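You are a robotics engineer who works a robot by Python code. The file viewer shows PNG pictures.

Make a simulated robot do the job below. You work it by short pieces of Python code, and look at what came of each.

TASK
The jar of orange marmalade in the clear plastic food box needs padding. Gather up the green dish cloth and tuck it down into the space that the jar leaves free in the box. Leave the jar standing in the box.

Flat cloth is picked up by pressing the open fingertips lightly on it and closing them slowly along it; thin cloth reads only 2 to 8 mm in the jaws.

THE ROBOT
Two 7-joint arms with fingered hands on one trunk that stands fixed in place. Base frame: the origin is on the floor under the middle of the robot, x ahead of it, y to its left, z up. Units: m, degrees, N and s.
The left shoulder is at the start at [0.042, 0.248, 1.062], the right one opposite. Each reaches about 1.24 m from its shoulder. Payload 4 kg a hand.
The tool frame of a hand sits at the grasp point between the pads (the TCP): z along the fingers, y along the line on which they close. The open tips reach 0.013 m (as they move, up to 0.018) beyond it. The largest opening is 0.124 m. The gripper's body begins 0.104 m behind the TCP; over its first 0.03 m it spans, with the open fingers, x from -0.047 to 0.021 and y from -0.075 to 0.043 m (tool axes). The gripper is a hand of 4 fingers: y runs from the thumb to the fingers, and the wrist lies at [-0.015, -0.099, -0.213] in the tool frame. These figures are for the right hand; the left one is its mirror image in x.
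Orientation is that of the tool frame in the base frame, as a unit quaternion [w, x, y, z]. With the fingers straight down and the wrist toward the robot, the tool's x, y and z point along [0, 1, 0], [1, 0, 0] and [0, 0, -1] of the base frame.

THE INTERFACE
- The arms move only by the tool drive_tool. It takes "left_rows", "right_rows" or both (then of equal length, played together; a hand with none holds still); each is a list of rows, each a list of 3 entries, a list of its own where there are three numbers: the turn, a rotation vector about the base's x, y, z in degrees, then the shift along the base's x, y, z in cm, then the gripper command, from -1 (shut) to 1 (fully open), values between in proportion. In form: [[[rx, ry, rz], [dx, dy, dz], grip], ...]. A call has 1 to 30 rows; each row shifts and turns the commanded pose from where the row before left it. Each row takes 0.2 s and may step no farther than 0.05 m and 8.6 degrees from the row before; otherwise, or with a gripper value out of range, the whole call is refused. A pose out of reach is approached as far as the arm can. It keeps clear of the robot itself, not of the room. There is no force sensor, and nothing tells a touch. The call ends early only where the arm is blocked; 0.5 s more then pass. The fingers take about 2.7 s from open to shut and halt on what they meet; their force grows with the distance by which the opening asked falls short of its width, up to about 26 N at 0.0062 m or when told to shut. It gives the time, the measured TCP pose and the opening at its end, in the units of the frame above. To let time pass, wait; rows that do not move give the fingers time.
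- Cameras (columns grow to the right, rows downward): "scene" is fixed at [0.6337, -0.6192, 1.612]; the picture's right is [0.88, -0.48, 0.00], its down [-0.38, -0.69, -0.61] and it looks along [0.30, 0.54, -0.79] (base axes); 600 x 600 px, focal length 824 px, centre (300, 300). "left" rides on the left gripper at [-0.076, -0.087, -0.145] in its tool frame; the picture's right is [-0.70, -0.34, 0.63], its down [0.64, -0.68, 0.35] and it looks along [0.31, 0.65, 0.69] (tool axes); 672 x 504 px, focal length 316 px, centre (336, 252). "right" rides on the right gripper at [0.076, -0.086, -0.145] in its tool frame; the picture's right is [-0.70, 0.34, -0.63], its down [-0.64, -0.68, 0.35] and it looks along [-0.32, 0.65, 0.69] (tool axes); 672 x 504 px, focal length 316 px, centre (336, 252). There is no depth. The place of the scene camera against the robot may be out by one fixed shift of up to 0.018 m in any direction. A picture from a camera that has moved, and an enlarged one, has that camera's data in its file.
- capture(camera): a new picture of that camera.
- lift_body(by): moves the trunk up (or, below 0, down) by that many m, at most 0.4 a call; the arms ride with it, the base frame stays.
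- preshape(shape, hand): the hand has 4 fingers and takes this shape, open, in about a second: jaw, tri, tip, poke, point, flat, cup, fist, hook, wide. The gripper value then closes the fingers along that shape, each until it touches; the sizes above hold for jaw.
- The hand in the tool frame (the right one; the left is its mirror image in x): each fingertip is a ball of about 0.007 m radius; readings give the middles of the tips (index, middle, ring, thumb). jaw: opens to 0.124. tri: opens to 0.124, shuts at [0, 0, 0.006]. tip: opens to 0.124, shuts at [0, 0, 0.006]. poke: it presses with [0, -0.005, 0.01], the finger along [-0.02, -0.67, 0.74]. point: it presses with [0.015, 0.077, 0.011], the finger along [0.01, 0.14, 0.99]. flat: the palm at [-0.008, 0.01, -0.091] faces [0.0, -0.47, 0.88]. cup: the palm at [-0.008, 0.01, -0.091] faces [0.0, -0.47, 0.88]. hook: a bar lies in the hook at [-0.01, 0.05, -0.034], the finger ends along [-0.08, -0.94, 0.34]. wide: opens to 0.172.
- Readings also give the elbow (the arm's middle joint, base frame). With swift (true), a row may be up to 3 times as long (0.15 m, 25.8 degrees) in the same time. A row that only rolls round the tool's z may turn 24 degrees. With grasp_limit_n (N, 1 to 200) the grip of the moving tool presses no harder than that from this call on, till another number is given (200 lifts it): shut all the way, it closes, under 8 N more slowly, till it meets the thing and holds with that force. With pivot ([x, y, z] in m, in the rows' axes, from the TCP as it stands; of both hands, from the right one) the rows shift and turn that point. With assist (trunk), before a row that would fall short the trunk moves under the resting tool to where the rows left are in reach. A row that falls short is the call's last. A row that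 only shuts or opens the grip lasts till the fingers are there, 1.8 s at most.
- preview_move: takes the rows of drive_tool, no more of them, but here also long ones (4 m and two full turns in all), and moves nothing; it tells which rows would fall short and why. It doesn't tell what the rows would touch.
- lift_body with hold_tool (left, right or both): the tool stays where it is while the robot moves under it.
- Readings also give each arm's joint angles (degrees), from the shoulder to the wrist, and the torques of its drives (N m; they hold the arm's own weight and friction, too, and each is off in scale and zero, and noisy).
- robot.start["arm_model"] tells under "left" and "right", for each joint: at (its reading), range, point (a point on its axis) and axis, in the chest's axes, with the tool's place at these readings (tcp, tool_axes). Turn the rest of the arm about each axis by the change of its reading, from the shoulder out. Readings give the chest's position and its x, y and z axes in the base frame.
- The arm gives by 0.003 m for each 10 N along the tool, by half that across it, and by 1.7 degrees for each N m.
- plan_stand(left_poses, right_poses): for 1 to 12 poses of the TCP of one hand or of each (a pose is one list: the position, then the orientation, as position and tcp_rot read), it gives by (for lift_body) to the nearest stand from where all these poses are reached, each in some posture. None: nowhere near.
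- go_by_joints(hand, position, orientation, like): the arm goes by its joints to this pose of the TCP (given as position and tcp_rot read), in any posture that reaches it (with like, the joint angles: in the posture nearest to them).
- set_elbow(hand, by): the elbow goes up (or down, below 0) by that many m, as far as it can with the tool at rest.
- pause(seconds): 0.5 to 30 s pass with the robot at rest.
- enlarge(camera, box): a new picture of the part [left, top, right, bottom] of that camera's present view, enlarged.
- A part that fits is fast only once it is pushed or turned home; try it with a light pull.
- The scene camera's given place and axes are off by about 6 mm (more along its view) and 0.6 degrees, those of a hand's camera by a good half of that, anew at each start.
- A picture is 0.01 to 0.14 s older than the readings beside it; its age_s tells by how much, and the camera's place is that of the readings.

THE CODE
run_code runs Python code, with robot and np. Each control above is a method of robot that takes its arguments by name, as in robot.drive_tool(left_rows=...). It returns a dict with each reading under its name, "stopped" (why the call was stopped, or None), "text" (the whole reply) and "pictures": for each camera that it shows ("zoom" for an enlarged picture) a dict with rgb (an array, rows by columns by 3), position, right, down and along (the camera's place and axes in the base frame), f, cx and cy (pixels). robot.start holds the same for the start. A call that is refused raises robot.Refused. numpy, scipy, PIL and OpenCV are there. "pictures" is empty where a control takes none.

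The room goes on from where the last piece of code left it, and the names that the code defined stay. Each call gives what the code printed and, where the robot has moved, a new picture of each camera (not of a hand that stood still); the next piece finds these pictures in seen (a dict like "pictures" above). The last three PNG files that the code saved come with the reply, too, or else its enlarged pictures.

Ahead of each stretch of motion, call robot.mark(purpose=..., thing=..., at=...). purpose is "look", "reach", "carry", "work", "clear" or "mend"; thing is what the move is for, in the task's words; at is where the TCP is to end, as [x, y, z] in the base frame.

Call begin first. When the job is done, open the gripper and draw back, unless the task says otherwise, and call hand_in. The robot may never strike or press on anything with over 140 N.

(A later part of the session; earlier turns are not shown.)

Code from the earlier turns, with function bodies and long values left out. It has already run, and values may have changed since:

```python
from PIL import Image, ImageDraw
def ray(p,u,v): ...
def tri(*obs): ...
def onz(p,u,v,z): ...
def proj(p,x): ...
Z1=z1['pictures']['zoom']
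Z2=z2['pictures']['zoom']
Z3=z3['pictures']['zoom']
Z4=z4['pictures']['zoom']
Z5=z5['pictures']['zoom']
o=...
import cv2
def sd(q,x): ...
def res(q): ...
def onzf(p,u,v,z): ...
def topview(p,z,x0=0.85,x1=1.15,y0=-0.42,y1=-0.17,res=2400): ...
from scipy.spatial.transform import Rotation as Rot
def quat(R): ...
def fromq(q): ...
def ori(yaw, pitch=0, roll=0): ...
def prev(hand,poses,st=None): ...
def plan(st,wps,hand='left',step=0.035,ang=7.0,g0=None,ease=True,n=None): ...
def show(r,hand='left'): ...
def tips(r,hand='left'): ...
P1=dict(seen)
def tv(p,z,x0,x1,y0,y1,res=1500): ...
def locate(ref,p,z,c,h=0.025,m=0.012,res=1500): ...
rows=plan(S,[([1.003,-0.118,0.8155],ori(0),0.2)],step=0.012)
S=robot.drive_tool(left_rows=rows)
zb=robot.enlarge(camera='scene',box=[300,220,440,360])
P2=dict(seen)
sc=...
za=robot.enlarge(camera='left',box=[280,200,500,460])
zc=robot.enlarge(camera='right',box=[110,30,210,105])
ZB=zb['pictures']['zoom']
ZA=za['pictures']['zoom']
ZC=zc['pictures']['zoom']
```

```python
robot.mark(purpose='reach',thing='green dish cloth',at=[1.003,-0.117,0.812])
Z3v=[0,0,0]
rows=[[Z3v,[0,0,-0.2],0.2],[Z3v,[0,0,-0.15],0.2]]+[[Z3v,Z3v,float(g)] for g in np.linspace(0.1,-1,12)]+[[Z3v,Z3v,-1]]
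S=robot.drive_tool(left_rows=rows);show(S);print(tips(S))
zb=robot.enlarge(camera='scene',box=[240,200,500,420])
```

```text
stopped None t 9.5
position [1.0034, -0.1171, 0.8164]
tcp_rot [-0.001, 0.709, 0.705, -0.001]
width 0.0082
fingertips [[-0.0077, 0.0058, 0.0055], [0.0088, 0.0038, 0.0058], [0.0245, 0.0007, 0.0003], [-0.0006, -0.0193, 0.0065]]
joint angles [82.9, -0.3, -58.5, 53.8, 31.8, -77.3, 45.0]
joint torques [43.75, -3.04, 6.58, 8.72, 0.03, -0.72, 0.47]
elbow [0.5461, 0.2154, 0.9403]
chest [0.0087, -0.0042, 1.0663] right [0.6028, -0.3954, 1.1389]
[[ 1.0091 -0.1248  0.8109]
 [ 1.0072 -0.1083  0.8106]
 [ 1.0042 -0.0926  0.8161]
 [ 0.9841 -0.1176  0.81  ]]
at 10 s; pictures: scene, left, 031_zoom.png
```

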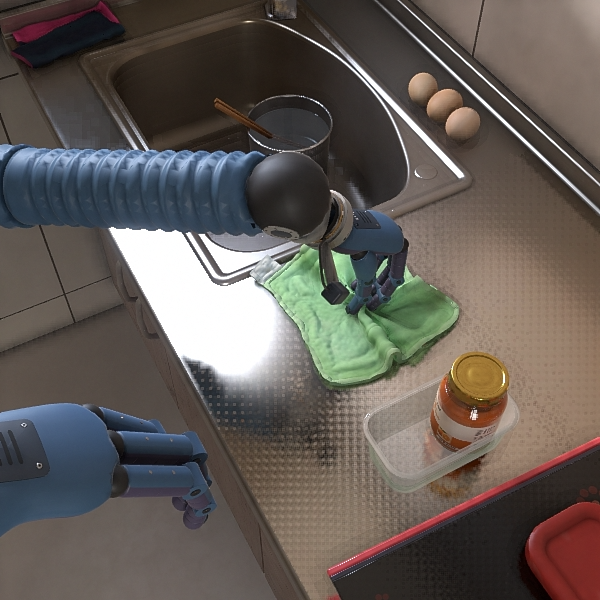

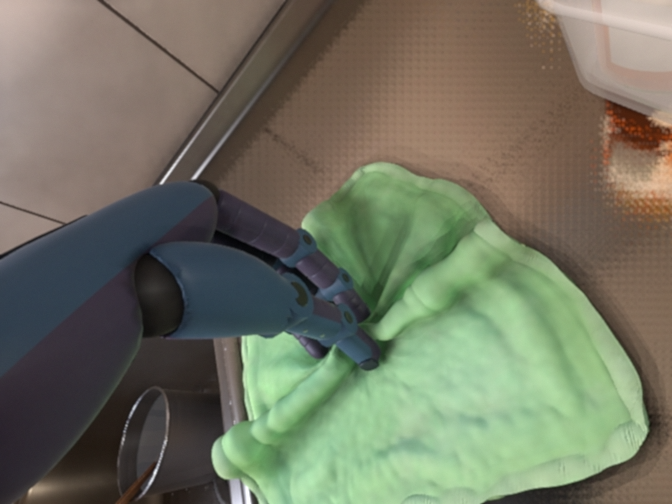

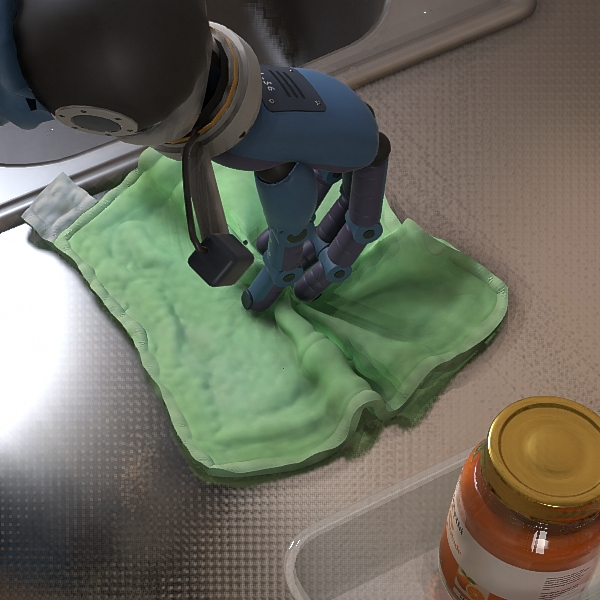

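```python
robot.mark(purpose='carry',thing='green dish cloth',at=[0.945,-0.19,1.03])
rows=plan(S,[([1.0,-0.118,0.90],ori(-3),-1),([0.98,-0.135,0.99],ori(-22),-1),([0.945,-0.19,1.03],ori(-45),-1)],step=0.025,ang=5)
print(len(rows))
S=robot.drive_tool(left_rows=rows);show(S);print(tips(S))
zb=robot.enlarge(camera='scene',box=[260,190,540,470])
zc=robot.enlarge(camera='right',box=[120,0,360,220])
```

```text
15
stopped None t 14.0
position [0.9431, -0.1906, 1.0262]
tcp_rot [-0.002, 0.922, 0.387, -0.001]
width 0.0045
fingertips [[-0.006, 0.0034, 0.0047], [0.0076, 0.0015, 0.0056], [0.0256, 0.0, 0.0], [-0.0022, -0.0157, 0.0069]]
joint angles [97.0, -1.0, -57.6, 53.6, 64.9, -77.3, 4.3]
joint torques [52.56, 0.81, 12.23, 7.7, -0.39, 0.11, 0.44]
elbow [0.5651, 0.2103, 1.0616]
chest [0.0094, -0.0035, 1.0647] right [0.6027, -0.3955, 1.1388]
[[ 0.9413 -0.1973  1.0215]
 [ 0.9495 -0.1862  1.0206]
 [ 0.961  -0.1723  1.0262]
 [ 0.9303 -0.1812  1.0194]]
at 15 s; pictures: scene, left, 034_zoom.png, 035_zoom.png
```

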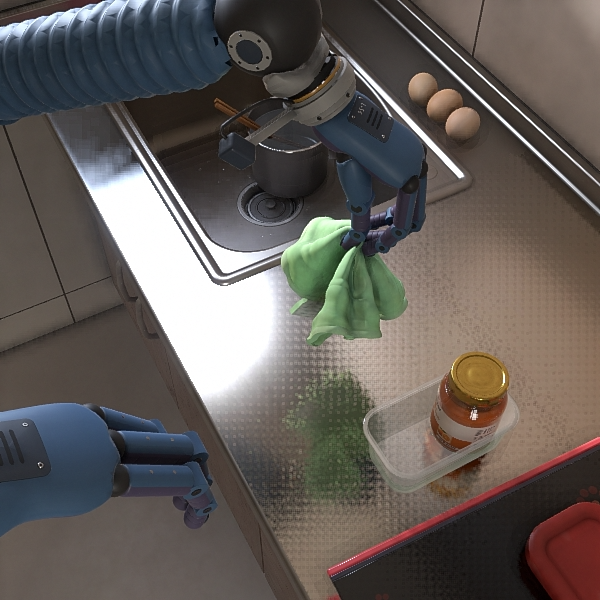

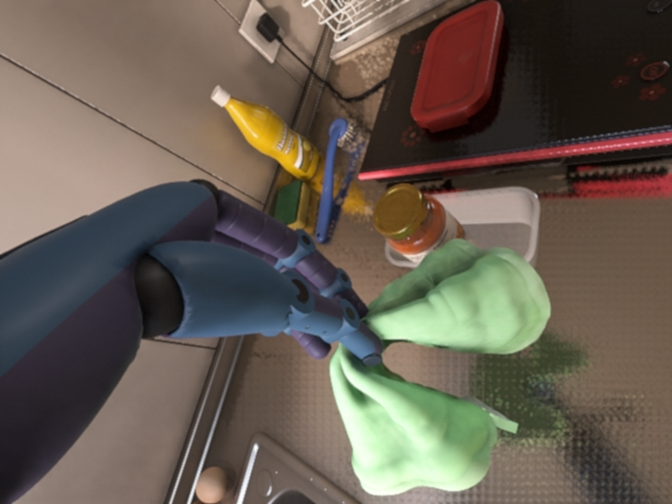

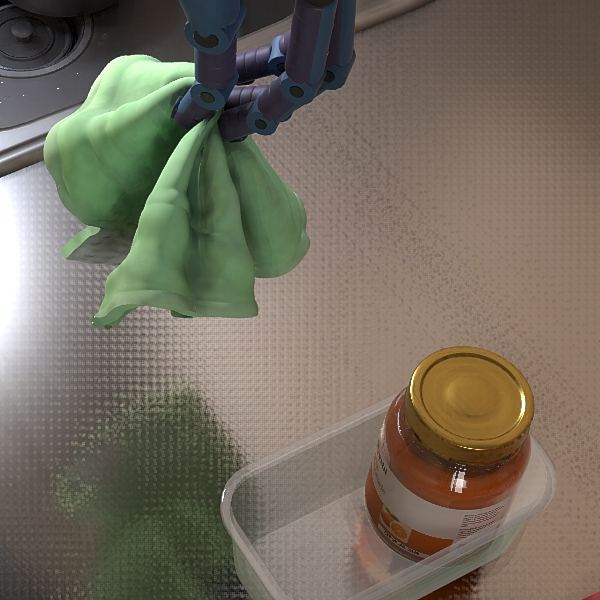

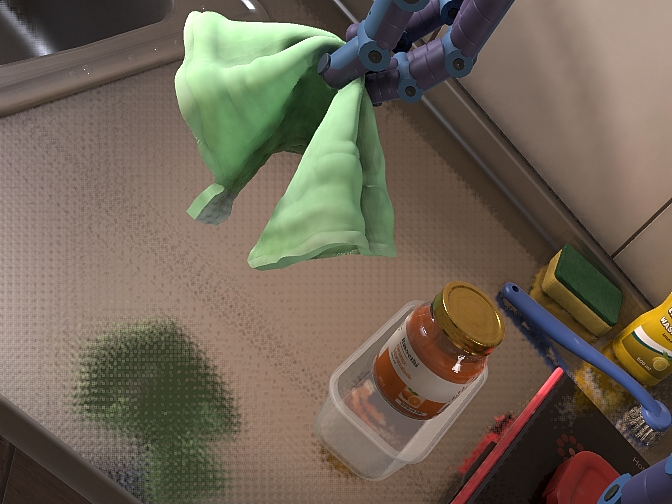

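```python
import matplotlib; matplotlib.use('Agg'); import matplotlib.pyplot as plt
P3=dict(seen);ZB=zb['pictures']['zoom'];ZC=zc['pictures']['zoom']
def gmask(p):
    im=cv2.GaussianBlur(p['rgb'],(0,0),0.8).astype(float);r,g,b=im[...,0],im[...,1],im[...,2]
    return (g>r*1.08)&(g>b*1.12)&(g>45)
def hmask(p):
    im=cv2.GaussianBlur(p['rgb'],(0,0),0.8).astype(float);r,g,b=im[...,0],im[...,1],im[...,2]
    return (b>g*1.05)
def hull(views,lo,hi,d=0.003):
    X=np.stack(np.meshgrid(*[np.arange(a,b,d) for a,b in zip(lo,hi)],indexing='ij'),-1).reshape(-1,3)
    keep=np.ones(len(X),bool);cnt=np.zeros(len(X),int)
    for p,g,h in views:
        R=X-np.array(p['position']);zz=R@np.array(p['along']);U=np.round(p['cx']+p['f']*(R@np.array(p['right']))/zz).astype(int);V=np.round(p['cy']+p['f']*(R@np.array(p['down']))/zz).astype(int)
        H,W=g.shape;ins=(U>=0)&(U<W)&(V>=0)&(V<H)&(zz>0);U=np.clip(U,0,W-1);V=np.clip(V,0,H-1)
        keep&=(~ins)|g[V,U]|h[V,U];cnt+=ins&g[V,U]
    return X[keep&(cnt>=2)]
views=[]
for p,cut in ((ZB,335),(ZC,280),(P3['left'],None)):
    g=gmask(p)
    if cut: g[cut:]=False
    else: g&=p['rgb'][...,1]>105
    views.append((p,cv2.dilate(g.astype('u1'),np.ones((5,5)))>0,hmask(p)))
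X=hull(views,[0.82,-0.32,0.85],[1.08,-0.05,1.07])
fig,ax=plt.subplots(1,3,figsize=(16,6))
T=np.array(S['left_position']);Rl=fromq(S['left_tcp_rot']);Lc=Rl.inv().apply(X-T)
o=np.argsort(-X[:,2]);sc=ax[0].scatter(Lc[o,0],Lc[o,1],c=Lc[o,2],s=14,cmap='jet');plt.colorbar(sc);ax[0].set_xlabel('tool x');ax[0].set_ylabel('tool y')
ax[1].scatter(Lc[:,0],-Lc[:,2],c=Lc[:,1],s=14);ax[1].set_xlabel('tool x');ax[2].scatter(Lc[:,1],-Lc[:,2],c=Lc[:,0],s=14);ax[2].set_xlabel('tool y')
for a in ax:a.set_aspect('equal');a.grid()
plt.tight_layout();plt.savefig('hull.png',dpi=80)
for k,o in {'near-right corner':[(ZB,95,324),(ZC,250,265)],'tag':[(ZB,63,254),(ZC,188,212),(P3['left'],515,432)],'ridge end right':[(ZB,257,315),(ZC,396,256)],'ridge end right2':[(ZB,190,316),(ZC,362,250)]}.items():
    x,e=tri(*o);print(k,x,e,np.round(Rl.inv().apply(x-T),3))
```

```text
Traceback (most recent call last):
  File "code13", line 2, in <module>
    import matplotlib; matplotlib.use('Agg'); import matplotlib.pyplot as plt
    ^^^^^^^^^^^^^^^^^
ModuleNotFoundError: No module named 'matplotlib'
at 15 s; pictures: none, as the robot has not moved
```

```python
P3=dict(seen);ZB=zb['pictures']['zoom'];ZC=zc['pictures']['zoom']
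def gmask(p):
    im=cv2.GaussianBlur(p['rgb'],(0,0),0.8).astype(float);r,g,b=im[...,0],im[...,1],im[...,2]
    return (g>r*1.08)&(g>b*1.12)&(g>45)
def hmask(p):
    im=cv2.GaussianBlur(p['rgb'],(0,0),0.8).astype(float);r,g,b=im[...,0],im[...,1],im[...,2]
    return (b>g*1.05)
def hull(views,lo,hi,d=0.003):
    X=np.stack(np.meshgrid(*[np.arange(a,b,d) for a,b in zip(lo,hi)],indexing='ij'),-1).reshape(-1,3)
    keep=np.ones(len(X),bool);cnt=np.zeros(len(X),int)
    for p,g,h in views:
        R=X-np.array(p['position']);zz=R@np.array(p['along']);U=np.round(p['cx']+p['f']*(R@np.array(p['right']))/zz).astype(int);V=np.round(p['cy']+p['f']*(R@np.array(p['down']))/zz).astype(int)
        H,W=g.shape;ins=(U>=0)&(U<W)&(V>=0)&(V<H)&(zz>0);U=np.clip(U,0,W-1);V=np.clip(V,0,H-1)
        keep&=(~ins)|g[V,U]|h[V,U];cnt+=ins&g[V,U]
    return X[keep&(cnt>=2)]
def panel(a,b,c,ra,rb,name,sc=1800):
    W=int((ra[1]-ra[0])*sc);H=int((rb[1]-rb[0])*sc);im=np.full((H,W,3),255,'u1')
    col=cv2.applyColorMap(((c-c.min())/(np.ptp(c)+1e-9)*255).astype('u1')[:,None],cv2.COLORMAP_JET)[:,0,::-1]
    for i in np.argsort(c): cv2.circle(im,(int((a[i]-ra[0])*sc),int((rb[1]-b[i])*sc)),3,col[i].tolist(),-1)
    for v in np.arange(np.ceil(ra[0]*50)/50,ra[1],0.02):
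        j=int((v-ra[0])*sc);cv2.line(im,(j,0),(j,H),(170,170,170));cv2.putText(im,'%d'%round(v*100),(j-8,H-4),0,0.35,(0,0,0))
    for v in np.arange(np.ceil(rb[0]*50)/50,rb[1],0.02):
        j=int((rb[1]-v)*sc);cv2.line(im,(0,j),(W,j),(170,170,170));cv2.putText(im,'%d'%round(v*100),(2,j),0,0.35,(0,0,0))
    cv2.putText(im,name+' col %.3f..%.3f'%(c.min(),c.max()),(30,14),0,0.45,(0,0,0));return im
views=[]
for p,cut in ((ZB,335),(ZC,280),(P3['left'],None)):
    g=gmask(p)
    if cut: g[cut:]=False
    else: g&=p['rgb'][...,1]>105
    views.append((p,cv2.dilate(g.astype('u1'),np.ones((5,5)))>0,hmask(p)))
X=hull(views,[0.82,-0.32,0.85],[1.08,-0.05,1.07])
T=np.array(S['left_position']);Rl=fromq(S['left_tcp_rot']);Lc=Rl.inv().apply(X-T)
rr=(-0.12,0.12)
Image.fromarray(np.hstack([panel(Lc[:,0],Lc[:,1],Lc[:,2],rr,rr,'tx,ty'),panel(Lc[:,0],-Lc[:,2],-Lc[:,1],rr,(-0.19,0.05),'tx,up'),panel(Lc[:,1],-Lc[:,2],-Lc[:,0],rr,(-0.19,0.05),'ty,up')])).save('hull.png')
for k,o in {'near-right corner':[(ZB,95,324),(ZC,250,265)],'tag':[(ZB,63,254),(ZC,188,212),(P3['left'],515,432)],'ridge end right':[(ZB,257,315),(ZC,396,256)],'ridge end right2':[(ZB,190,316),(ZC,362,250)]}.items():
    x,e=tri(*o);print(k,x,e,np.round(Rl.inv().apply(x-T),3))
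```

```text
near-right corner [ 0.8661 -0.2051  0.9314] [0.0017, 0.0017] [-0.064 -0.044  0.095]
tag [ 0.8788 -0.1532  0.9158] [0.0034, 0.0052, 0.002] [-0.018 -0.072  0.111]
ridge end right [ 0.9166 -0.2611  0.9749] [0.0009, 0.0009] [-0.069  0.031  0.051]
ridge end right2 [ 0.889  -0.249   0.9802] [0.0004, 0.0004] [-0.08   0.002  0.046]
at 15 s; pictures: hull.png
```

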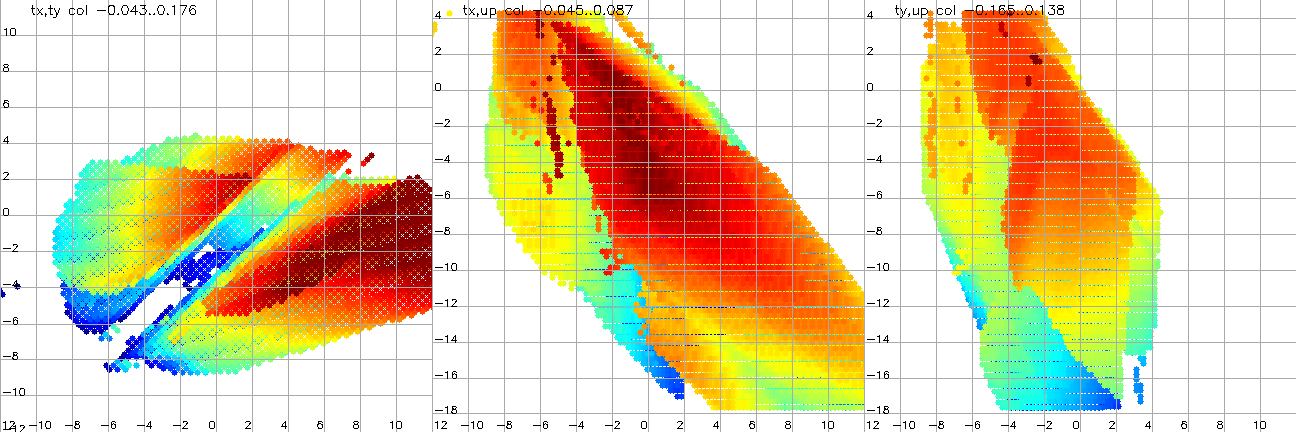

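```python
zb=robot.enlarge(camera='scene',box=[272,205,422,355]);ZB=zb['pictures']['zoom']
zc=robot.enlarge(camera='right',box=[160,0,310,125]);ZC=zc['pictures']['zoom']
za=robot.enlarge(camera='left',box=[270,225,610,504]);ZA=za['pictures']['zoom']
```

```text
at 17 s; pictures: 037_zoom.png, 038_zoom.png, 039_zoom.png
```

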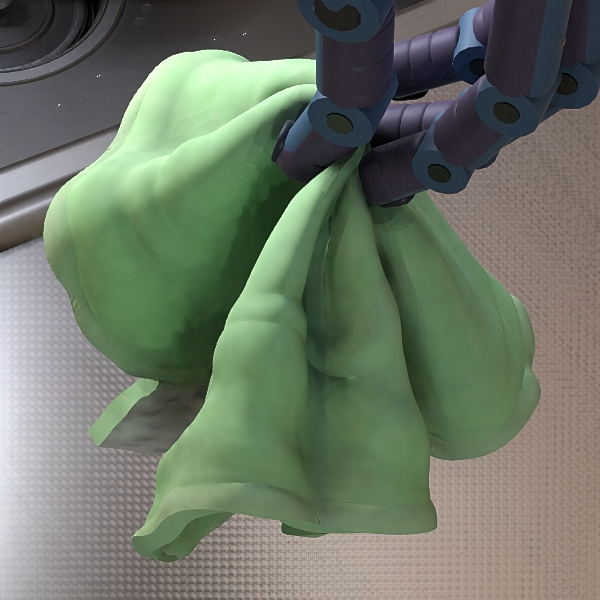

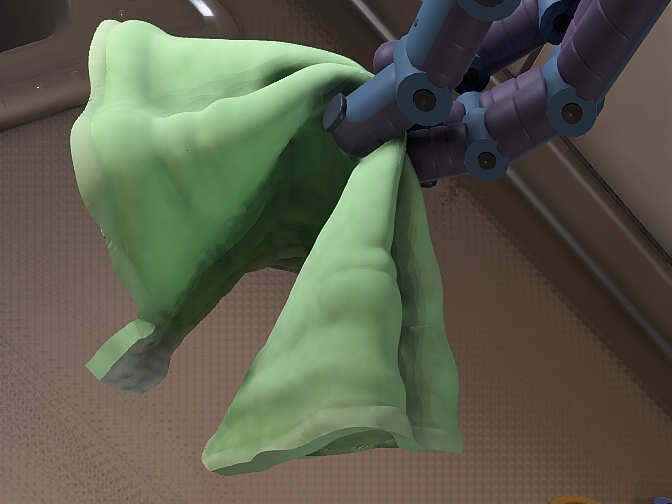

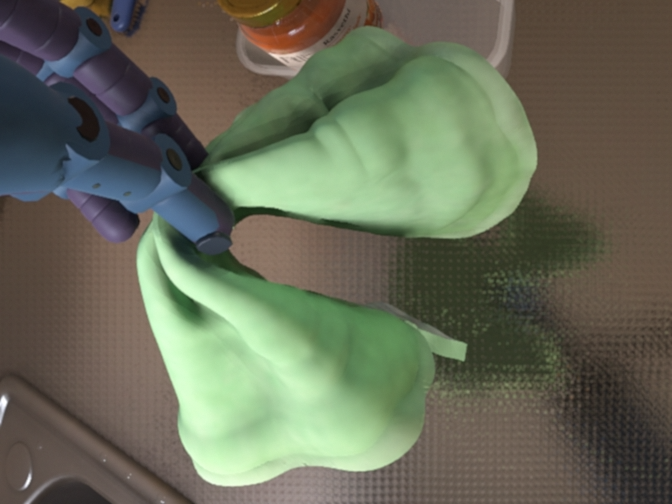

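```python
F={'B ridge1':[(ZB,172,58),(ZC,108,22),(ZA,215,483)],'B ridge2':[(ZB,55,205),(ZC,78,125),(ZA,385,465)],'tag tip':[(ZB,91,433),(ZC,86,367),(ZA,466,345)],'tag low':[(ZB,165,455),(ZC,140,392)],'tag base':[(ZB,148,380),(ZC,145,322)],
'A corner':[(ZB,136,541),(ZC,203,458)],'A mid':[(ZB,285,510),(ZC,405,418)],'A ridge':[(ZB,435,530),(ZC,462,450),(ZA,365,30)],'A crease':[(ZB,262,310),(ZC,360,268),(ZA,340,135)]}
for k,o in F.items():
    x,e=tri(*o);print(k,x,e,'rel base',np.round(x-T,3),'tool',np.round(Rl.inv().apply(x-T),3))
# far right lobe: along the scene ray
for uv in [(520,305),(538,390),(460,455)]:
    for z in (0.98,0.96,0.94,0.92,0.90):
        x=onz(ZB,*uv,z);print(uv,x,'d',round(np.linalg.norm(x-T),3),'ZC',np.round(proj(ZC,x)),'ZA',np.round(proj(ZA,x)))
```

```text
B ridge1 [ 0.9373 -0.0974  0.9764] [0.0012, 0.0015, 0.0006] rel base [-0.006  0.093 -0.05 ] tool [ 0.062 -0.069  0.05 ]
B ridge2 [ 0.8855 -0.1275  0.9787] [0.0028, 0.0035, 0.0008] rel base [-0.058  0.063 -0.047] tool [ 0.005 -0.085  0.048]
tag tip [ 0.8815 -0.1564  0.9125] [0.0011, 0.0031, 0.0036] rel base [-0.062  0.034 -0.114] tool [-0.019 -0.067  0.114]
tag low [ 0.8997 -0.1644  0.9015] [0.0004, 0.0004] rel base [-0.043  0.026 -0.125] tool [-0.012 -0.049  0.125]
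tag base [ 0.8975 -0.1582  0.9297] [0.0003, 0.0003] rel base [-0.046  0.032 -0.097] tool [-0.009 -0.055  0.097]
A corner [ 0.8692 -0.2029  0.9298] [0.0007, 0.0007] rel base [-0.074 -0.012 -0.096] tool [-0.061 -0.044  0.097]
A mid [ 0.8833 -0.2476  0.9918] [0.0012, 0.0012] rel base [-0.06  -0.057 -0.034] tool [-0.083 -0.003  0.034]
A ridge [ 0.9166 -0.261   0.9742] [0.0011, 0.0006, 0.0014] rel base [-0.027 -0.07  -0.052] tool [-0.069  0.031  0.052]
A crease [ 0.8983 -0.2105  1.0128] [0.001, 0.0025, 0.0026] rel base [-0.045 -0.02  -0.013] tool [-0.046 -0.018  0.013]
(520, 305) [ 0.97   -0.2162  0.98  ] d 0.059 ZC [444. 288.] ZA [211. 122.]
(520, 305) [ 0.9807 -0.2035  0.96  ] d 0.077 ZC [408. 291.] ZA [210. 158.]
(520, 305) [ 0.9913 -0.1907  0.94  ] d 0.099 ZC [374. 293.] ZA [209. 190.]
(520, 305) [ 1.002 -0.178  0.92 ] d 0.122 ZC [342. 295.] ZA [208. 217.]
(520, 305) [ 1.0126 -0.1652  0.9   ] d 0.146 ZC [312. 298.] ZA [207. 241.]
(538, 390) [ 0.9593 -0.2406  0.98  ] d 0.07 ZC [481. 351.] ZA [246.  68.]
(538, 390) [ 0.9696 -0.2286  0.96  ] d 0.081 ZC [444. 353.] ZA [243. 107.]
(538, 390) [ 0.9799 -0.2167  0.94  ] d 0.097 ZC [410. 356.] ZA [241. 140.]
(538, 390) [ 0.9902 -0.2047  0.92  ] d 0.117 ZC [378. 358.] ZA [239. 169.]
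(538, 390) [ 1.0005 -0.1927  0.9   ] d 0.139 ZC [348. 360.] ZA [237. 195.]
(460, 455) [ 0.9322 -0.2481  0.98  ] d 0.075 ZC [461. 394.] ZA [310.  54.]
(460, 455) [ 0.9416 -0.2364  0.96  ] d 0.081 ZC [424. 396.] ZA [304.  96.]
(460, 455) [ 0.9511 -0.2246  0.94  ] d 0.093 ZC [388. 398.] ZA [299. 132.]
(460, 455) [ 0.9605 -0.2129  0.92  ] d 0.11 ZC [355. 400.] ZA [295. 164.]
(460, 455) [ 0.97   -0.2011  0.9   ] d 0.129 ZC [325. 402.] ZA [291. 191.]
at 17 s; pictures: none, as the robot has not moved
```

```python
F={'idx DIP':[(ZB,440,172),(ZC,487,160),(ZA,162,97)],'idx PIP':[(ZB,507,113),(ZC,572,112),(ZA,92,32)],'th IP':[(ZB,339,122),(ZC,424,100),(ZA,175,160)],'th MCP':[(ZB,337,17),(ZA,82,115)],'nail':[(ZB,281,143),(ZC,336,112),(ZA,213,243)]}
for k,o in F.items():
    x,e=tri(*o);print(k,x,e,'tool',np.round(Rl.inv().apply(x-T),3))
# box seen from the left camera now
for uv in [(538,200),(530,255),(520,188),(440,190),(388,255)]:
    print(uv,onz(P3['left'],*uv,0.865))
print(tri((Z1,420,138),(Z2,439,134),(P3['left'],398,209)))
zb=robot.enlarge(camera='scene',box=[260,350,420,510])
za2=robot.enlarge(camera='left',box=[360,160,560,310])
```

```text
idx DIP [ 0.9443 -0.2121  1.0414] [0.0014, 0.0007, 0.001] tool [-0.015  0.016 -0.015]
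idx PIP [ 0.9524 -0.2234  1.069 ] [0.002, 0.0016, 0.0016] tool [-0.017  0.029 -0.043]
th IP [ 0.9276 -0.1932  1.0487] [0.001, 0.0005, 0.0005] tool [-0.013 -0.009 -0.022]
th MCP [ 0.9234 -0.1957  1.0879] [0.0013, 0.0013] tool [-0.017 -0.011 -0.062]
nail [ 0.9249 -0.1739  1.0249] [0.0015, 0.0007, 0.0011] tool [-0.001 -0.025  0.001]
(538, 200) [ 0.8932 -0.3453  0.865 ]
(530, 255) [ 0.8941 -0.2908  0.865 ]
(520, 188) [ 0.9096 -0.3597  0.865 ]
(440, 190) [ 0.9927 -0.3667  0.865 ]
(388, 255) [ 1.0428 -0.2842  0.865 ]
(array([ 1.0045, -0.3174,  0.9201]), [0.0011, 0.0013, 0.0012])
at 17 s; pictures: 040_zoom.png, 041_zoom.png
```

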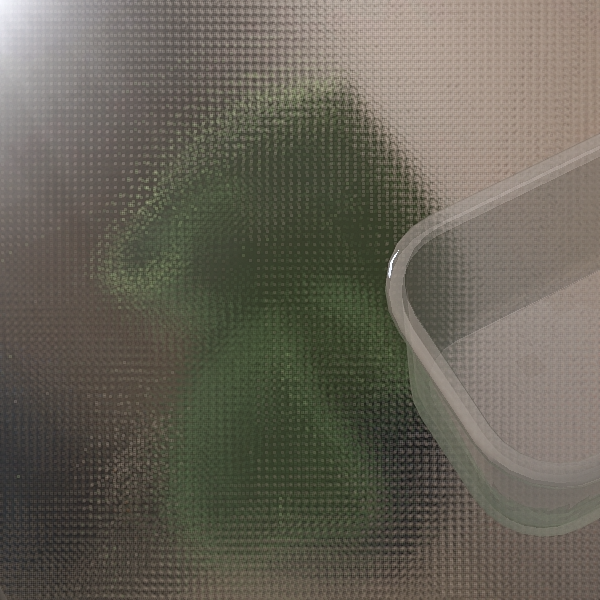

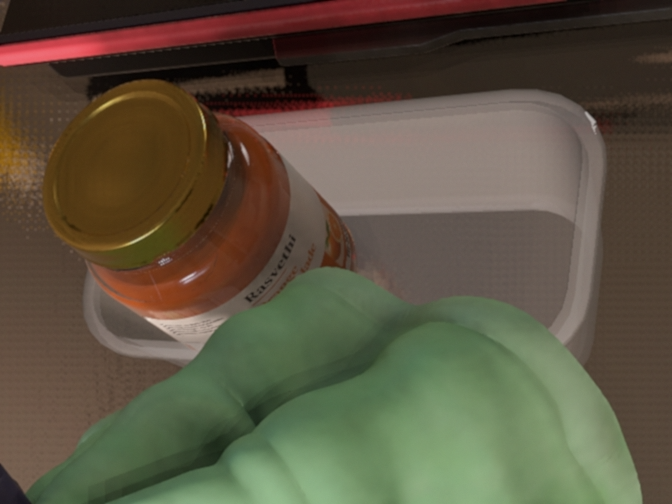

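```python
def mirror(p,z0=0.80):
    M=np.array([1,1,-1.]);q=dict(p)
    q['position']=np.array(p['position'])*M+[0,0,2*z0]
    for k in('right','down','along'): q[k]=np.array(p[k])*M
    return q
sS=robot.capture(camera='scene')['pictures']['scene'];sR=robot.capture(camera='right')['pictures']['right']
def rmask(p,box,th):
    im=cv2.GaussianBlur(p['rgb'].astype('f4'),(0,0),1.5);m=(im[...,1]>im[...,0]*th)&(im[...,1]>im[...,2]*1.05)
    k=np.zeros_like(m);k[box[1]:box[3],box[0]:box[2]]=True;return m&k
mS=rmask(sS,(270,360,400,520),1.0);mR=rmask(sR,(130,130,230,250),1.0)
ov=sS['rgb'].copy();ov[mS]=(ov[mS]*0.5+[100,0,100]).astype('u1');ov2=sR['rgb'].copy();ov2[mR]=(ov2[mR]*0.5+[100,0,100]).astype('u1')
Image.fromarray(np.hstack([cv2.resize(ov[200:540,240:440],None,fx=2,fy=2),cv2.resize(ov2[0:340,110:330],None,fx=2,fy=2)])).save('m.png')
dl=lambda m,k:cv2.dilate(m.astype('u1'),np.ones((k,k)))>0
v2=views+[(mirror(sS),dl(mS,7),np.zeros_like(mS)),(mirror(sR),dl(mR,5),np.zeros_like(mR))]
X=hull(v2,[0.82,-0.32,0.85],[1.08,-0.05,1.07]);D=X-T
D=D[(np.linalg.norm(D,axis=1)<0.15)&(D[:,2]<0.005)]
ims=[]
for a,b in ((-0.06,-0.03),(-0.09,-0.06),(-0.15,-0.09)):
    k=(D[:,2]>a)&(D[:,2]<=b);ims.append(panel(-D[k,1],D[k,0],-D[k,2],rr,rr,'-y,x'))
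Image.fromarray(np.hstack(ims)).save('hull.png')
```

```text
at 17 s; pictures: m.png, hull.png
```

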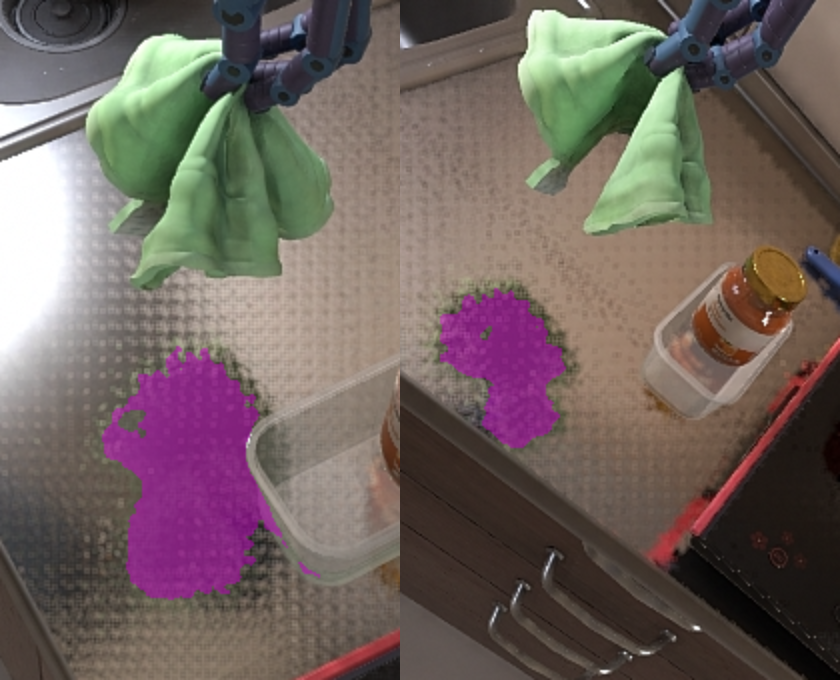

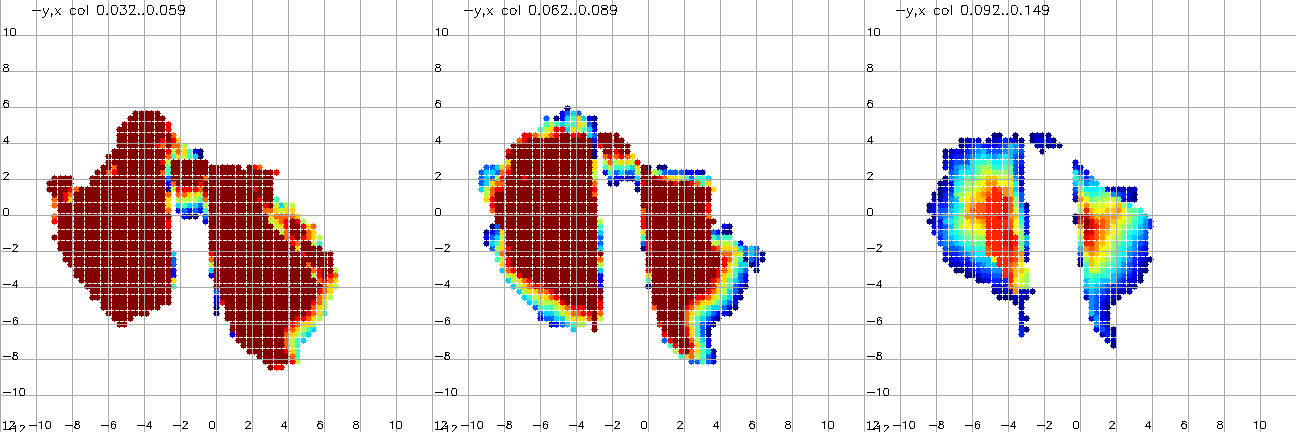

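```python
wps=[([0.94,-0.28,1.025],ori(-48),-1),([0.948,-0.338,1.008],ori(-50),-1),([0.965,-0.34,0.985],ori(-50),-1)]
print(prev('left',[(w[0],w[1]) for w in wps]+[([0.975,-0.34,0.97],ori(-50)),([0.925,-0.32,0.85],ori(-55))],S))
rows=plan(S,wps,step=0.02,ang=5)
pv=robot.preview_move(left_rows=rows)['text'];print(len(rows),pv)
if pv.startswith('every row'):
    robot.mark(purpose='carry',thing='green dish cloth',at=[0.965,-0.34,0.985])
    S=robot.drive_tool(left_rows=rows);show(S)
    def look():
        global ZB,ZC
        ZB=robot.enlarge(camera='scene',box=[330,290,550,510])['pictures']['zoom']
        ZC=robot.enlarge(camera='right',box=[180,70,360,230])['pictures']['zoom']
    look()
```

```text
left hand would fall short: row 3, 4 (row 3: joint 2 at its end (1 is at the shoulder); short by 0.02 m and 0.0 degrees; another posture of the arm reaches the last pose; with assist the robot looks for a place from which the rows are in reach)
left fingertips at the last pose, as now bent (base frame): [[0.923, -0.326, 0.845], [0.934, -0.317, 0.845], [0.947, -0.306, 0.85], [0.915, -0.308, 0.842]]
11 left hand would fall short: row 10, 11 (row 10: joint 2 at its end (1 is at the shoulder); short by 0.012 m and 0.0 degrees; no clear posture reaches the last pose from here; it does with the tool turned by [-3.0, -30.0, 0.0] degrees about the base axes; with assist the robot looks for a place from which the rows are in reach)
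left fingertips at the last pose, as now bent (base frame): [[0.963, -0.346, 0.979], [0.974, -0.336, 0.979], [0.985, -0.324, 0.984], [0.954, -0.329, 0.977]]
at 17 s; pictures: scene
```

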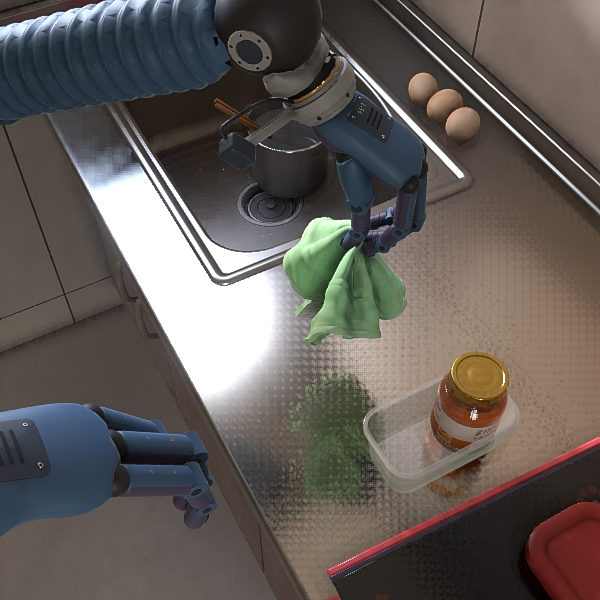

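```python
def look():
    global ZB,ZC
    ZB=robot.enlarge(camera='scene',box=[330,290,550,510])['pictures']['zoom']
    ZC=robot.enlarge(camera='right',box=[180,70,360,230])['pictures']['zoom']
wps=[([0.937,-0.275,1.025],ori(-48,7),-1),([0.94,-0.328,1.01],ori(-50,12),-1),([0.952,-0.33,0.988],ori(-50,12),-1)]
print(prev('left',[(w[0],w[1]) for w in wps]+[([0.97,-0.335,0.97],ori(-50,12)),([0.925,-0.32,0.85],ori(-55,12))],S))
rows=plan(S,wps,step=0.02,ang=5)
pv=robot.preview_move(left_rows=rows)['text'];print(len(rows),pv)
if pv.startswith('every row'):
    robot.mark(purpose='carry',thing='green dish cloth',at=[0.952,-0.33,0.988])
    S=robot.drive_tool(left_rows=rows);show(S)
    look()
```

```text
every row is in reach
left fingertips at the last pose, as now bent (base frame): [[0.923, -0.327, 0.845], [0.934, -0.318, 0.845], [0.947, -0.306, 0.85], [0.916, -0.31, 0.839]]
10 every row is in reach
left fingertips at the last pose, as now bent (base frame): [[0.951, -0.337, 0.983], [0.961, -0.327, 0.983], [0.972, -0.314, 0.988], [0.943, -0.32, 0.977]]
stopped None t 19.1
position [0.9523, -0.3301, 0.9869]
tcp_rot [0.1, 0.936, 0.335, 0.034]
width 0.0048
fingertips [[-0.0066, 0.0044, 0.0046], [0.0109, 0.0015, 0.0062], [0.0256, 0.0, 0.0], [-0.0025, -0.0144, 0.0075]]
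joint angles [103.9, -6.7, -83.1, 45.9, 87.0, -48.5, 3.1]
joint torques [51.87, 3.5, 13.56, 1.68, -0.34, 0.4, 0.49]
elbow [0.5484, 0.1512, 1.1138]
chest [0.0088, -0.0038, 1.0673] right [0.6027, -0.3954, 1.1389]
at 20 s; pictures: scene, left, 050_zoom.png, 051_zoom.png
```

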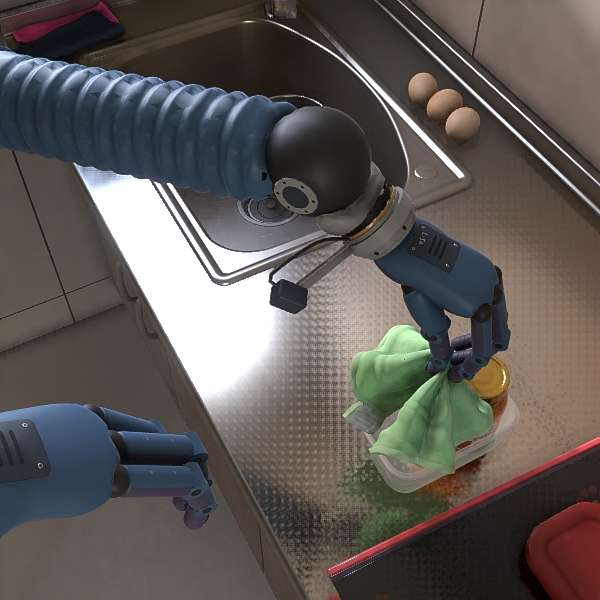

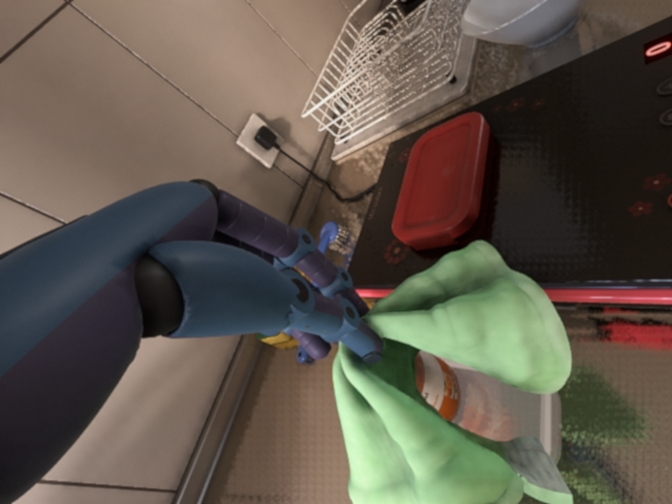

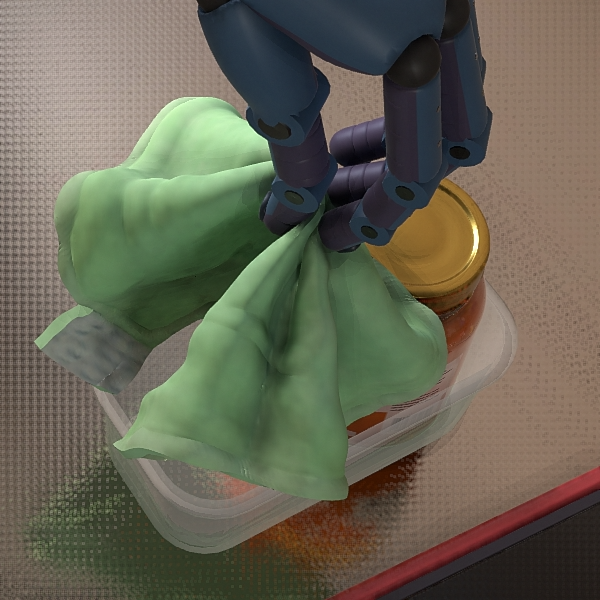

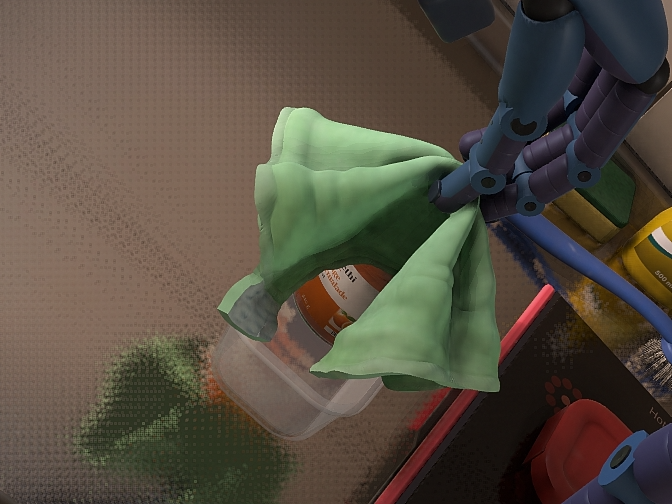

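```python
T=np.array(S['left_position']);PL=seen['left']
F={'B ridge1':[(ZB,180,100),(ZC,287,109)],'B ridge2':[(ZB,68,185),(ZC,260,168)],'tag tip':[(ZB,36,343),(ZC,219,308)],'tag low':[(ZB,115,393),(ZC,262,340)],'tag base':[(ZB,82,308),(ZC,255,274)],
'A corner':[(ZB,113,445),(ZC,311,371)],'A mid':[(ZB,248,482),(ZC,447,380)],'A ridge':[(ZB,346,497),(ZC,499,390)]}
for k,o in F.items():
    x,e=tri(*o);print(k,x,e,'rel',np.round(x-T,3))
ZA=robot.enlarge(camera='left',box=[330,230,672,504])['pictures']['zoom']
def boxlines(p):
    im=p['rgb'].copy()
    for z,a,b,r in ((0.865,0.0804,0.0453,0.026),(0.803,0.068,0.036,0.02)):
        pts=[]
        for sx,sy,t0 in ((1,1,0),(-1,1,90),(-1,-1,180),(1,-1,270)):
            for t in np.radians(np.linspace(t0,t0+90,6)): pts.append(proj(p,[0.965+sx*(a-r)+r*np.cos(t),-0.3198+sy*(b-r)+r*np.sin(t),z]))
        cv2.polylines(im,[np.int32(pts)],True,(255,0,255) if z>0.85 else (0,200,255),1)
    return im
for n,p in (('a',ZA),('b',ZB),('c',ZC)): Image.fromarray(boxlines(p)).save(n+'.png')
```

```text
B ridge1 [ 0.9546 -0.2364  0.938 ] [0.0001, 0.0001] rel [ 0.002  0.094 -0.049]
B ridge2 [ 0.8953 -0.2531  0.9485] [0.0013, 0.0013] rel [-0.057  0.077 -0.038]
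tag tip [ 0.8712 -0.2764  0.8876] [0.0013, 0.0013] rel [-0.081  0.054 -0.099]
tag low [ 0.8922 -0.3     0.8686] [0.0016, 0.0016] rel [-0.06   0.03  -0.118]
tag base [ 0.8886 -0.2787  0.9038] [0.0003, 0.0003] rel [-0.064  0.051 -0.083]
A corner [ 0.8711 -0.329   0.8984] [0.0004, 0.0004] rel [-0.081  0.001 -0.089]
A mid [ 0.888  -0.3793  0.9426] [0.0002, 0.0002] rel [-0.064 -0.049 -0.044]
A ridge [ 0.9099 -0.4021  0.9453] [0.0027, 0.0027] rel [-0.042 -0.072 -0.042]
at 20 s; pictures: a.png, b.png, c.png
```

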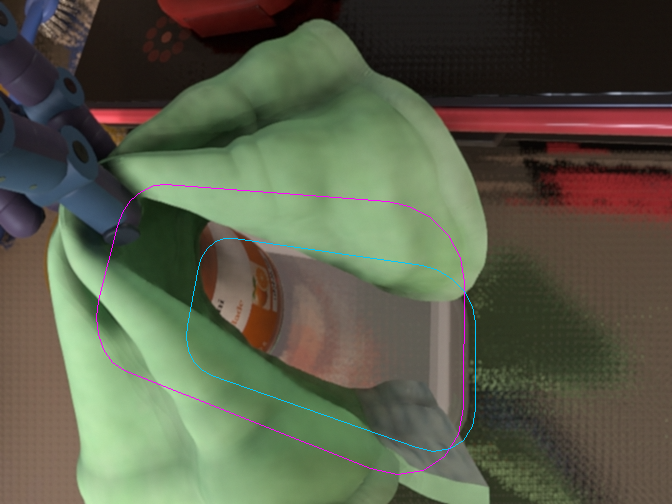

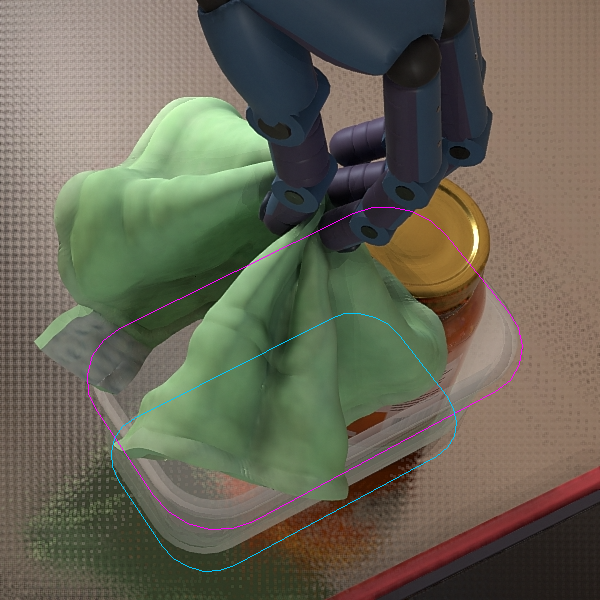

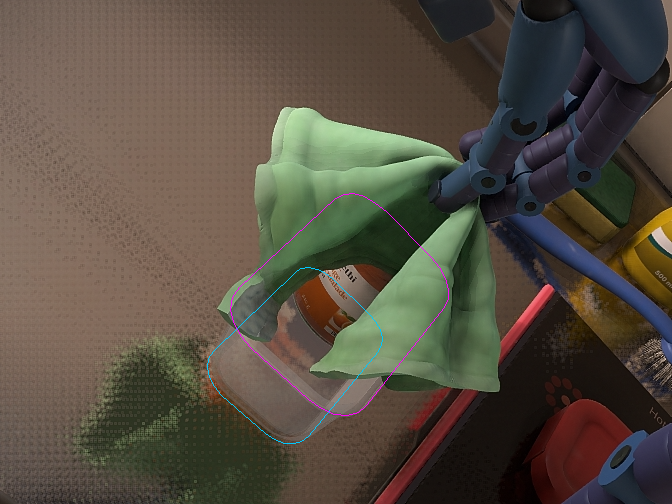

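```python
def rot(v): return Rot.from_rotvec(v,degrees=True)
Rn=rot([0,-14,0])*ori(-50,12)
wps=[([0.968,-0.342,0.988],rot([0,-8,0])*ori(-50,12),-1),([0.976,-0.346,0.972],Rn,-1)]
rows=plan(S,wps,step=0.01,ang=4)
pv=robot.preview_move(left_rows=rows)['text'];print(len(rows),pv)
def look3():
    global ZA
    look();ZA=robot.enlarge(camera='left',box=[330,230,672,504])['pictures']['zoom']
if pv.startswith('every row'):
    robot.mark(purpose='carry',thing='green dish cloth',at=[0.976,-0.346,0.972])
    S=robot.drive_tool(left_rows=rows);show(S)
    look3()
```

```text
5 every row is in reach
left fingertips at the last pose, as now bent (base frame): [[0.977, -0.354, 0.968], [0.987, -0.34, 0.97], [0.995, -0.33, 0.977], [0.97, -0.337, 0.96]]
stopped None t 21.2
position [0.9766, -0.3463, 0.9724]
tcp_rot [0.14, 0.921, 0.33, 0.151]
width 0.0046
fingertips [[-0.0066, 0.0044, 0.0046], [0.0116, 0.0016, 0.006], [0.0256, 0.0, 0.0], [-0.0025, -0.0144, 0.0075]]
joint angles [104.5, -6.1, -90.0, 50.5, 73.4, -36.6, 12.3]
joint torques [50.36, 3.23, 14.52, 0.06, -0.51, 0.35, 0.39]
elbow [0.5535, 0.1552, 1.1129]
chest [0.0082, -0.0045, 1.0655] right [0.6028, -0.3955, 1.1389]
at 21 s; pictures: scene, left, 056_zoom.png, 057_zoom.png, 058_zoom.png
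```

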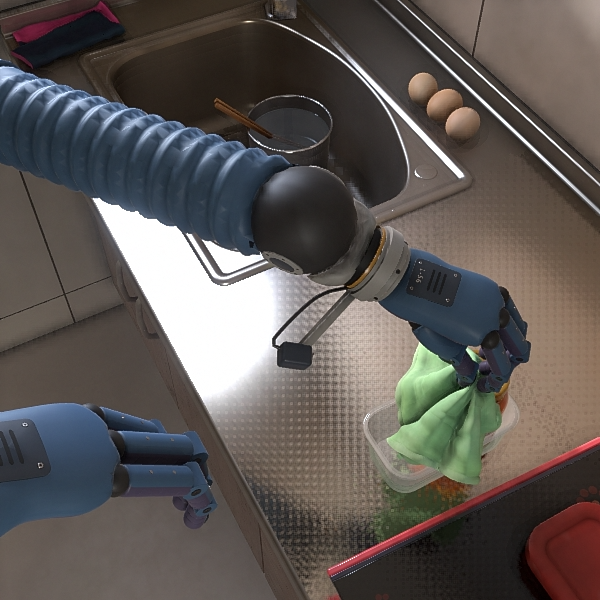

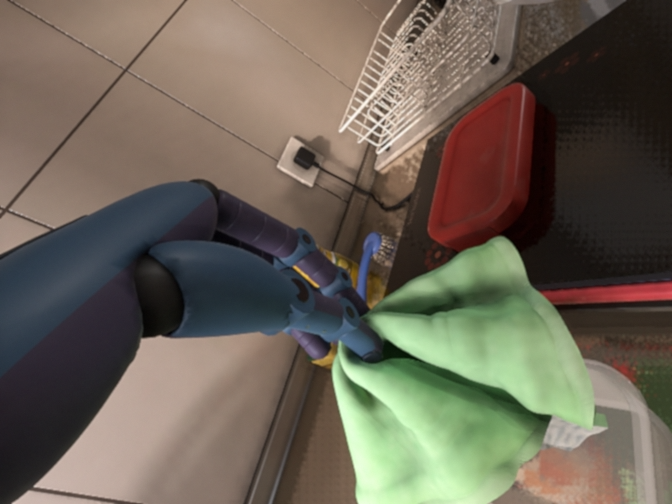

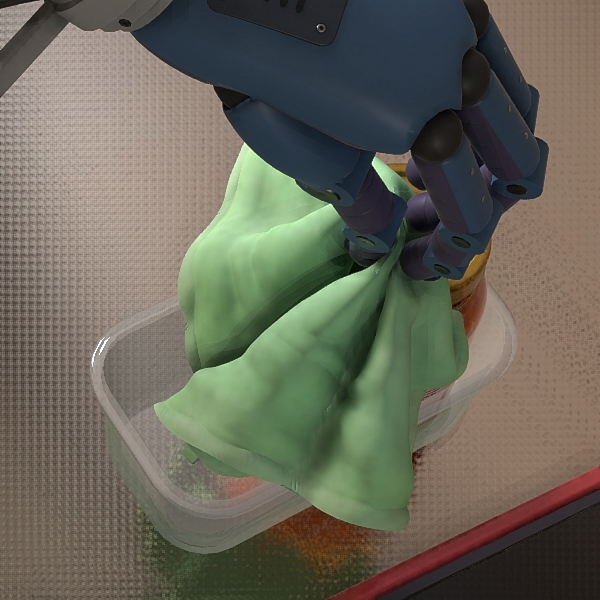

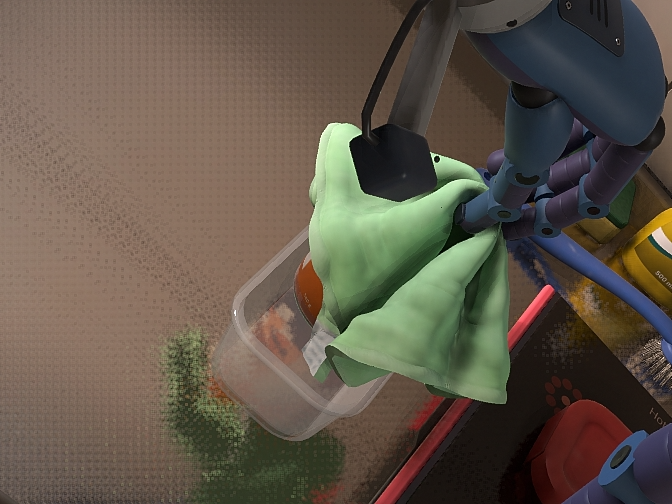

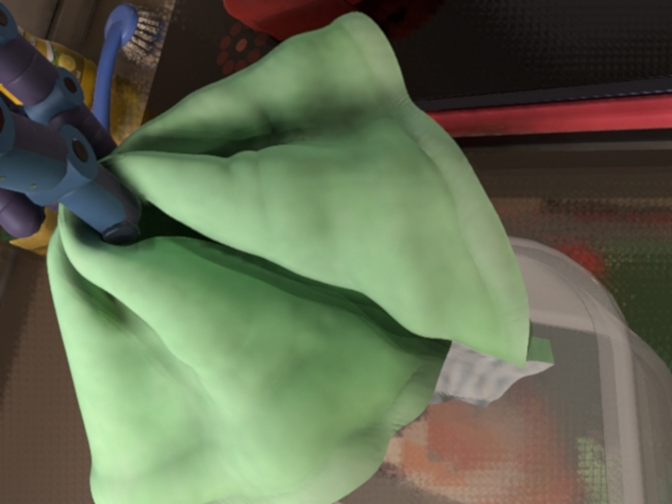

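```python
T=np.array(S['left_position'])
F={'B ridge1':[(ZB,245,146),(ZC,332,124)],'B ridge2':[(ZB,186,262),(ZC,312,225)],'tag tip':[(ZB,184,455),(ZC,313,374),(ZA,551,360)],
'A corner':[(ZB,155,407),(ZC,329,347),(ZA,522,365)],'A mid':[(ZB,296,486),(ZC,452,388),(ZA,403,102)],'A ridge':[(ZB,406,527),(ZC,505,402),(ZA,355,14)]}
for k,o in F.items():
    x,e=tri(*o);print(k,x,e,'rel',np.round(x-T,3))
for uv in [(438,393),(352,385)]:
  for z in (0.92,0.90,0.88,0.86,0.84):
    x=onz(ZC,*uv,z);print(uv,x,'d',round(np.linalg.norm(x-T),3),'ZB',np.round(proj(ZB,x)),'ZA',np.round(proj(ZA,x)))
for z in (0.94,0.92,0.90,0.88,0.86):
    x=onz(ZB,465,350,z);print(x,'d',round(np.linalg.norm(x-T),3),'ZC',np.round(proj(ZC,x)))
z=robot.enlarge(camera='right',box=[245,135,325,195])
z=robot.enlarge(camera='scene',box=[400,400,510,510])
```

```text
B ridge1 [ 0.9676 -0.2592  0.9374] [0.0053, 0.0053] rel [-0.009  0.087 -0.035]
B ridge2 [ 0.9295 -0.283   0.9146] [0.0023, 0.0023] rel [-0.047  0.063 -0.058]
tag tip [ 0.9038 -0.3319  0.8644] [0.0012, 0.0017, 0.0023] rel [-0.073  0.014 -0.108]
A corner [ 0.8919 -0.3261  0.9015] [0.0019, 0.0028, 0.0027] rel [-0.085  0.02  -0.071]
A mid [ 0.9088 -0.3835  0.9239] [0.0021, 0.0041, 0.0026] rel [-0.068 -0.037 -0.048]
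A ridge [ 0.9287 -0.4137  0.9253] [0.003, 0.002, 0.0011] rel [-0.048 -0.067 -0.047]
(438, 393) [ 0.9006 -0.3833  0.92  ] d 0.099 ZB [278. 506.] ZA [453.  98.]
(438, 393) [ 0.9217 -0.3869  0.9   ] d 0.1 ZB [328. 514.] ZA [419. 123.]
(438, 393) [ 0.9428 -0.3904  0.88  ] d 0.108 ZB [375. 520.] ZA [393. 142.]
(438, 393) [ 0.9639 -0.3939  0.86  ] d 0.123 ZB [419. 526.] ZA [374. 157.]
(438, 393) [ 0.985  -0.3975  0.84  ] d 0.142 ZB [462. 533.] ZA [359. 168.]
(352, 385) [ 0.8625 -0.3471  0.92  ] d 0.126 ZB [124. 470.] ZA [676. 257.]
(352, 385) [ 0.8816 -0.3486  0.9   ] d 0.119 ZB [169. 476.] ZA [596. 270.]
(352, 385) [ 0.9006 -0.3502  0.88  ] d 0.12 ZB [211. 482.] ZA [541. 278.]
(352, 385) [ 0.9196 -0.3517  0.86  ] d 0.126 ZB [251. 487.] ZA [502. 284.]
(352, 385) [ 0.9386 -0.3533  0.84  ] d 0.138 ZB [290. 492.] ZA [472. 289.]
[ 0.9816 -0.3727  0.94  ] d 0.042 ZC [503. 281.]
[ 0.9919 -0.3654  0.92  ] d 0.058 ZC [480. 282.]
[ 1.0023 -0.3581  0.9   ] d 0.078 ZC [458. 283.]
[ 1.0126 -0.3507  0.88  ] d 0.099 ZC [437. 284.]
[ 1.023  -0.3434  0.86  ] d 0.122 ZC [418. 284.]
at 21 s; pictures: 060_zoom.png, 061_zoom.png
```

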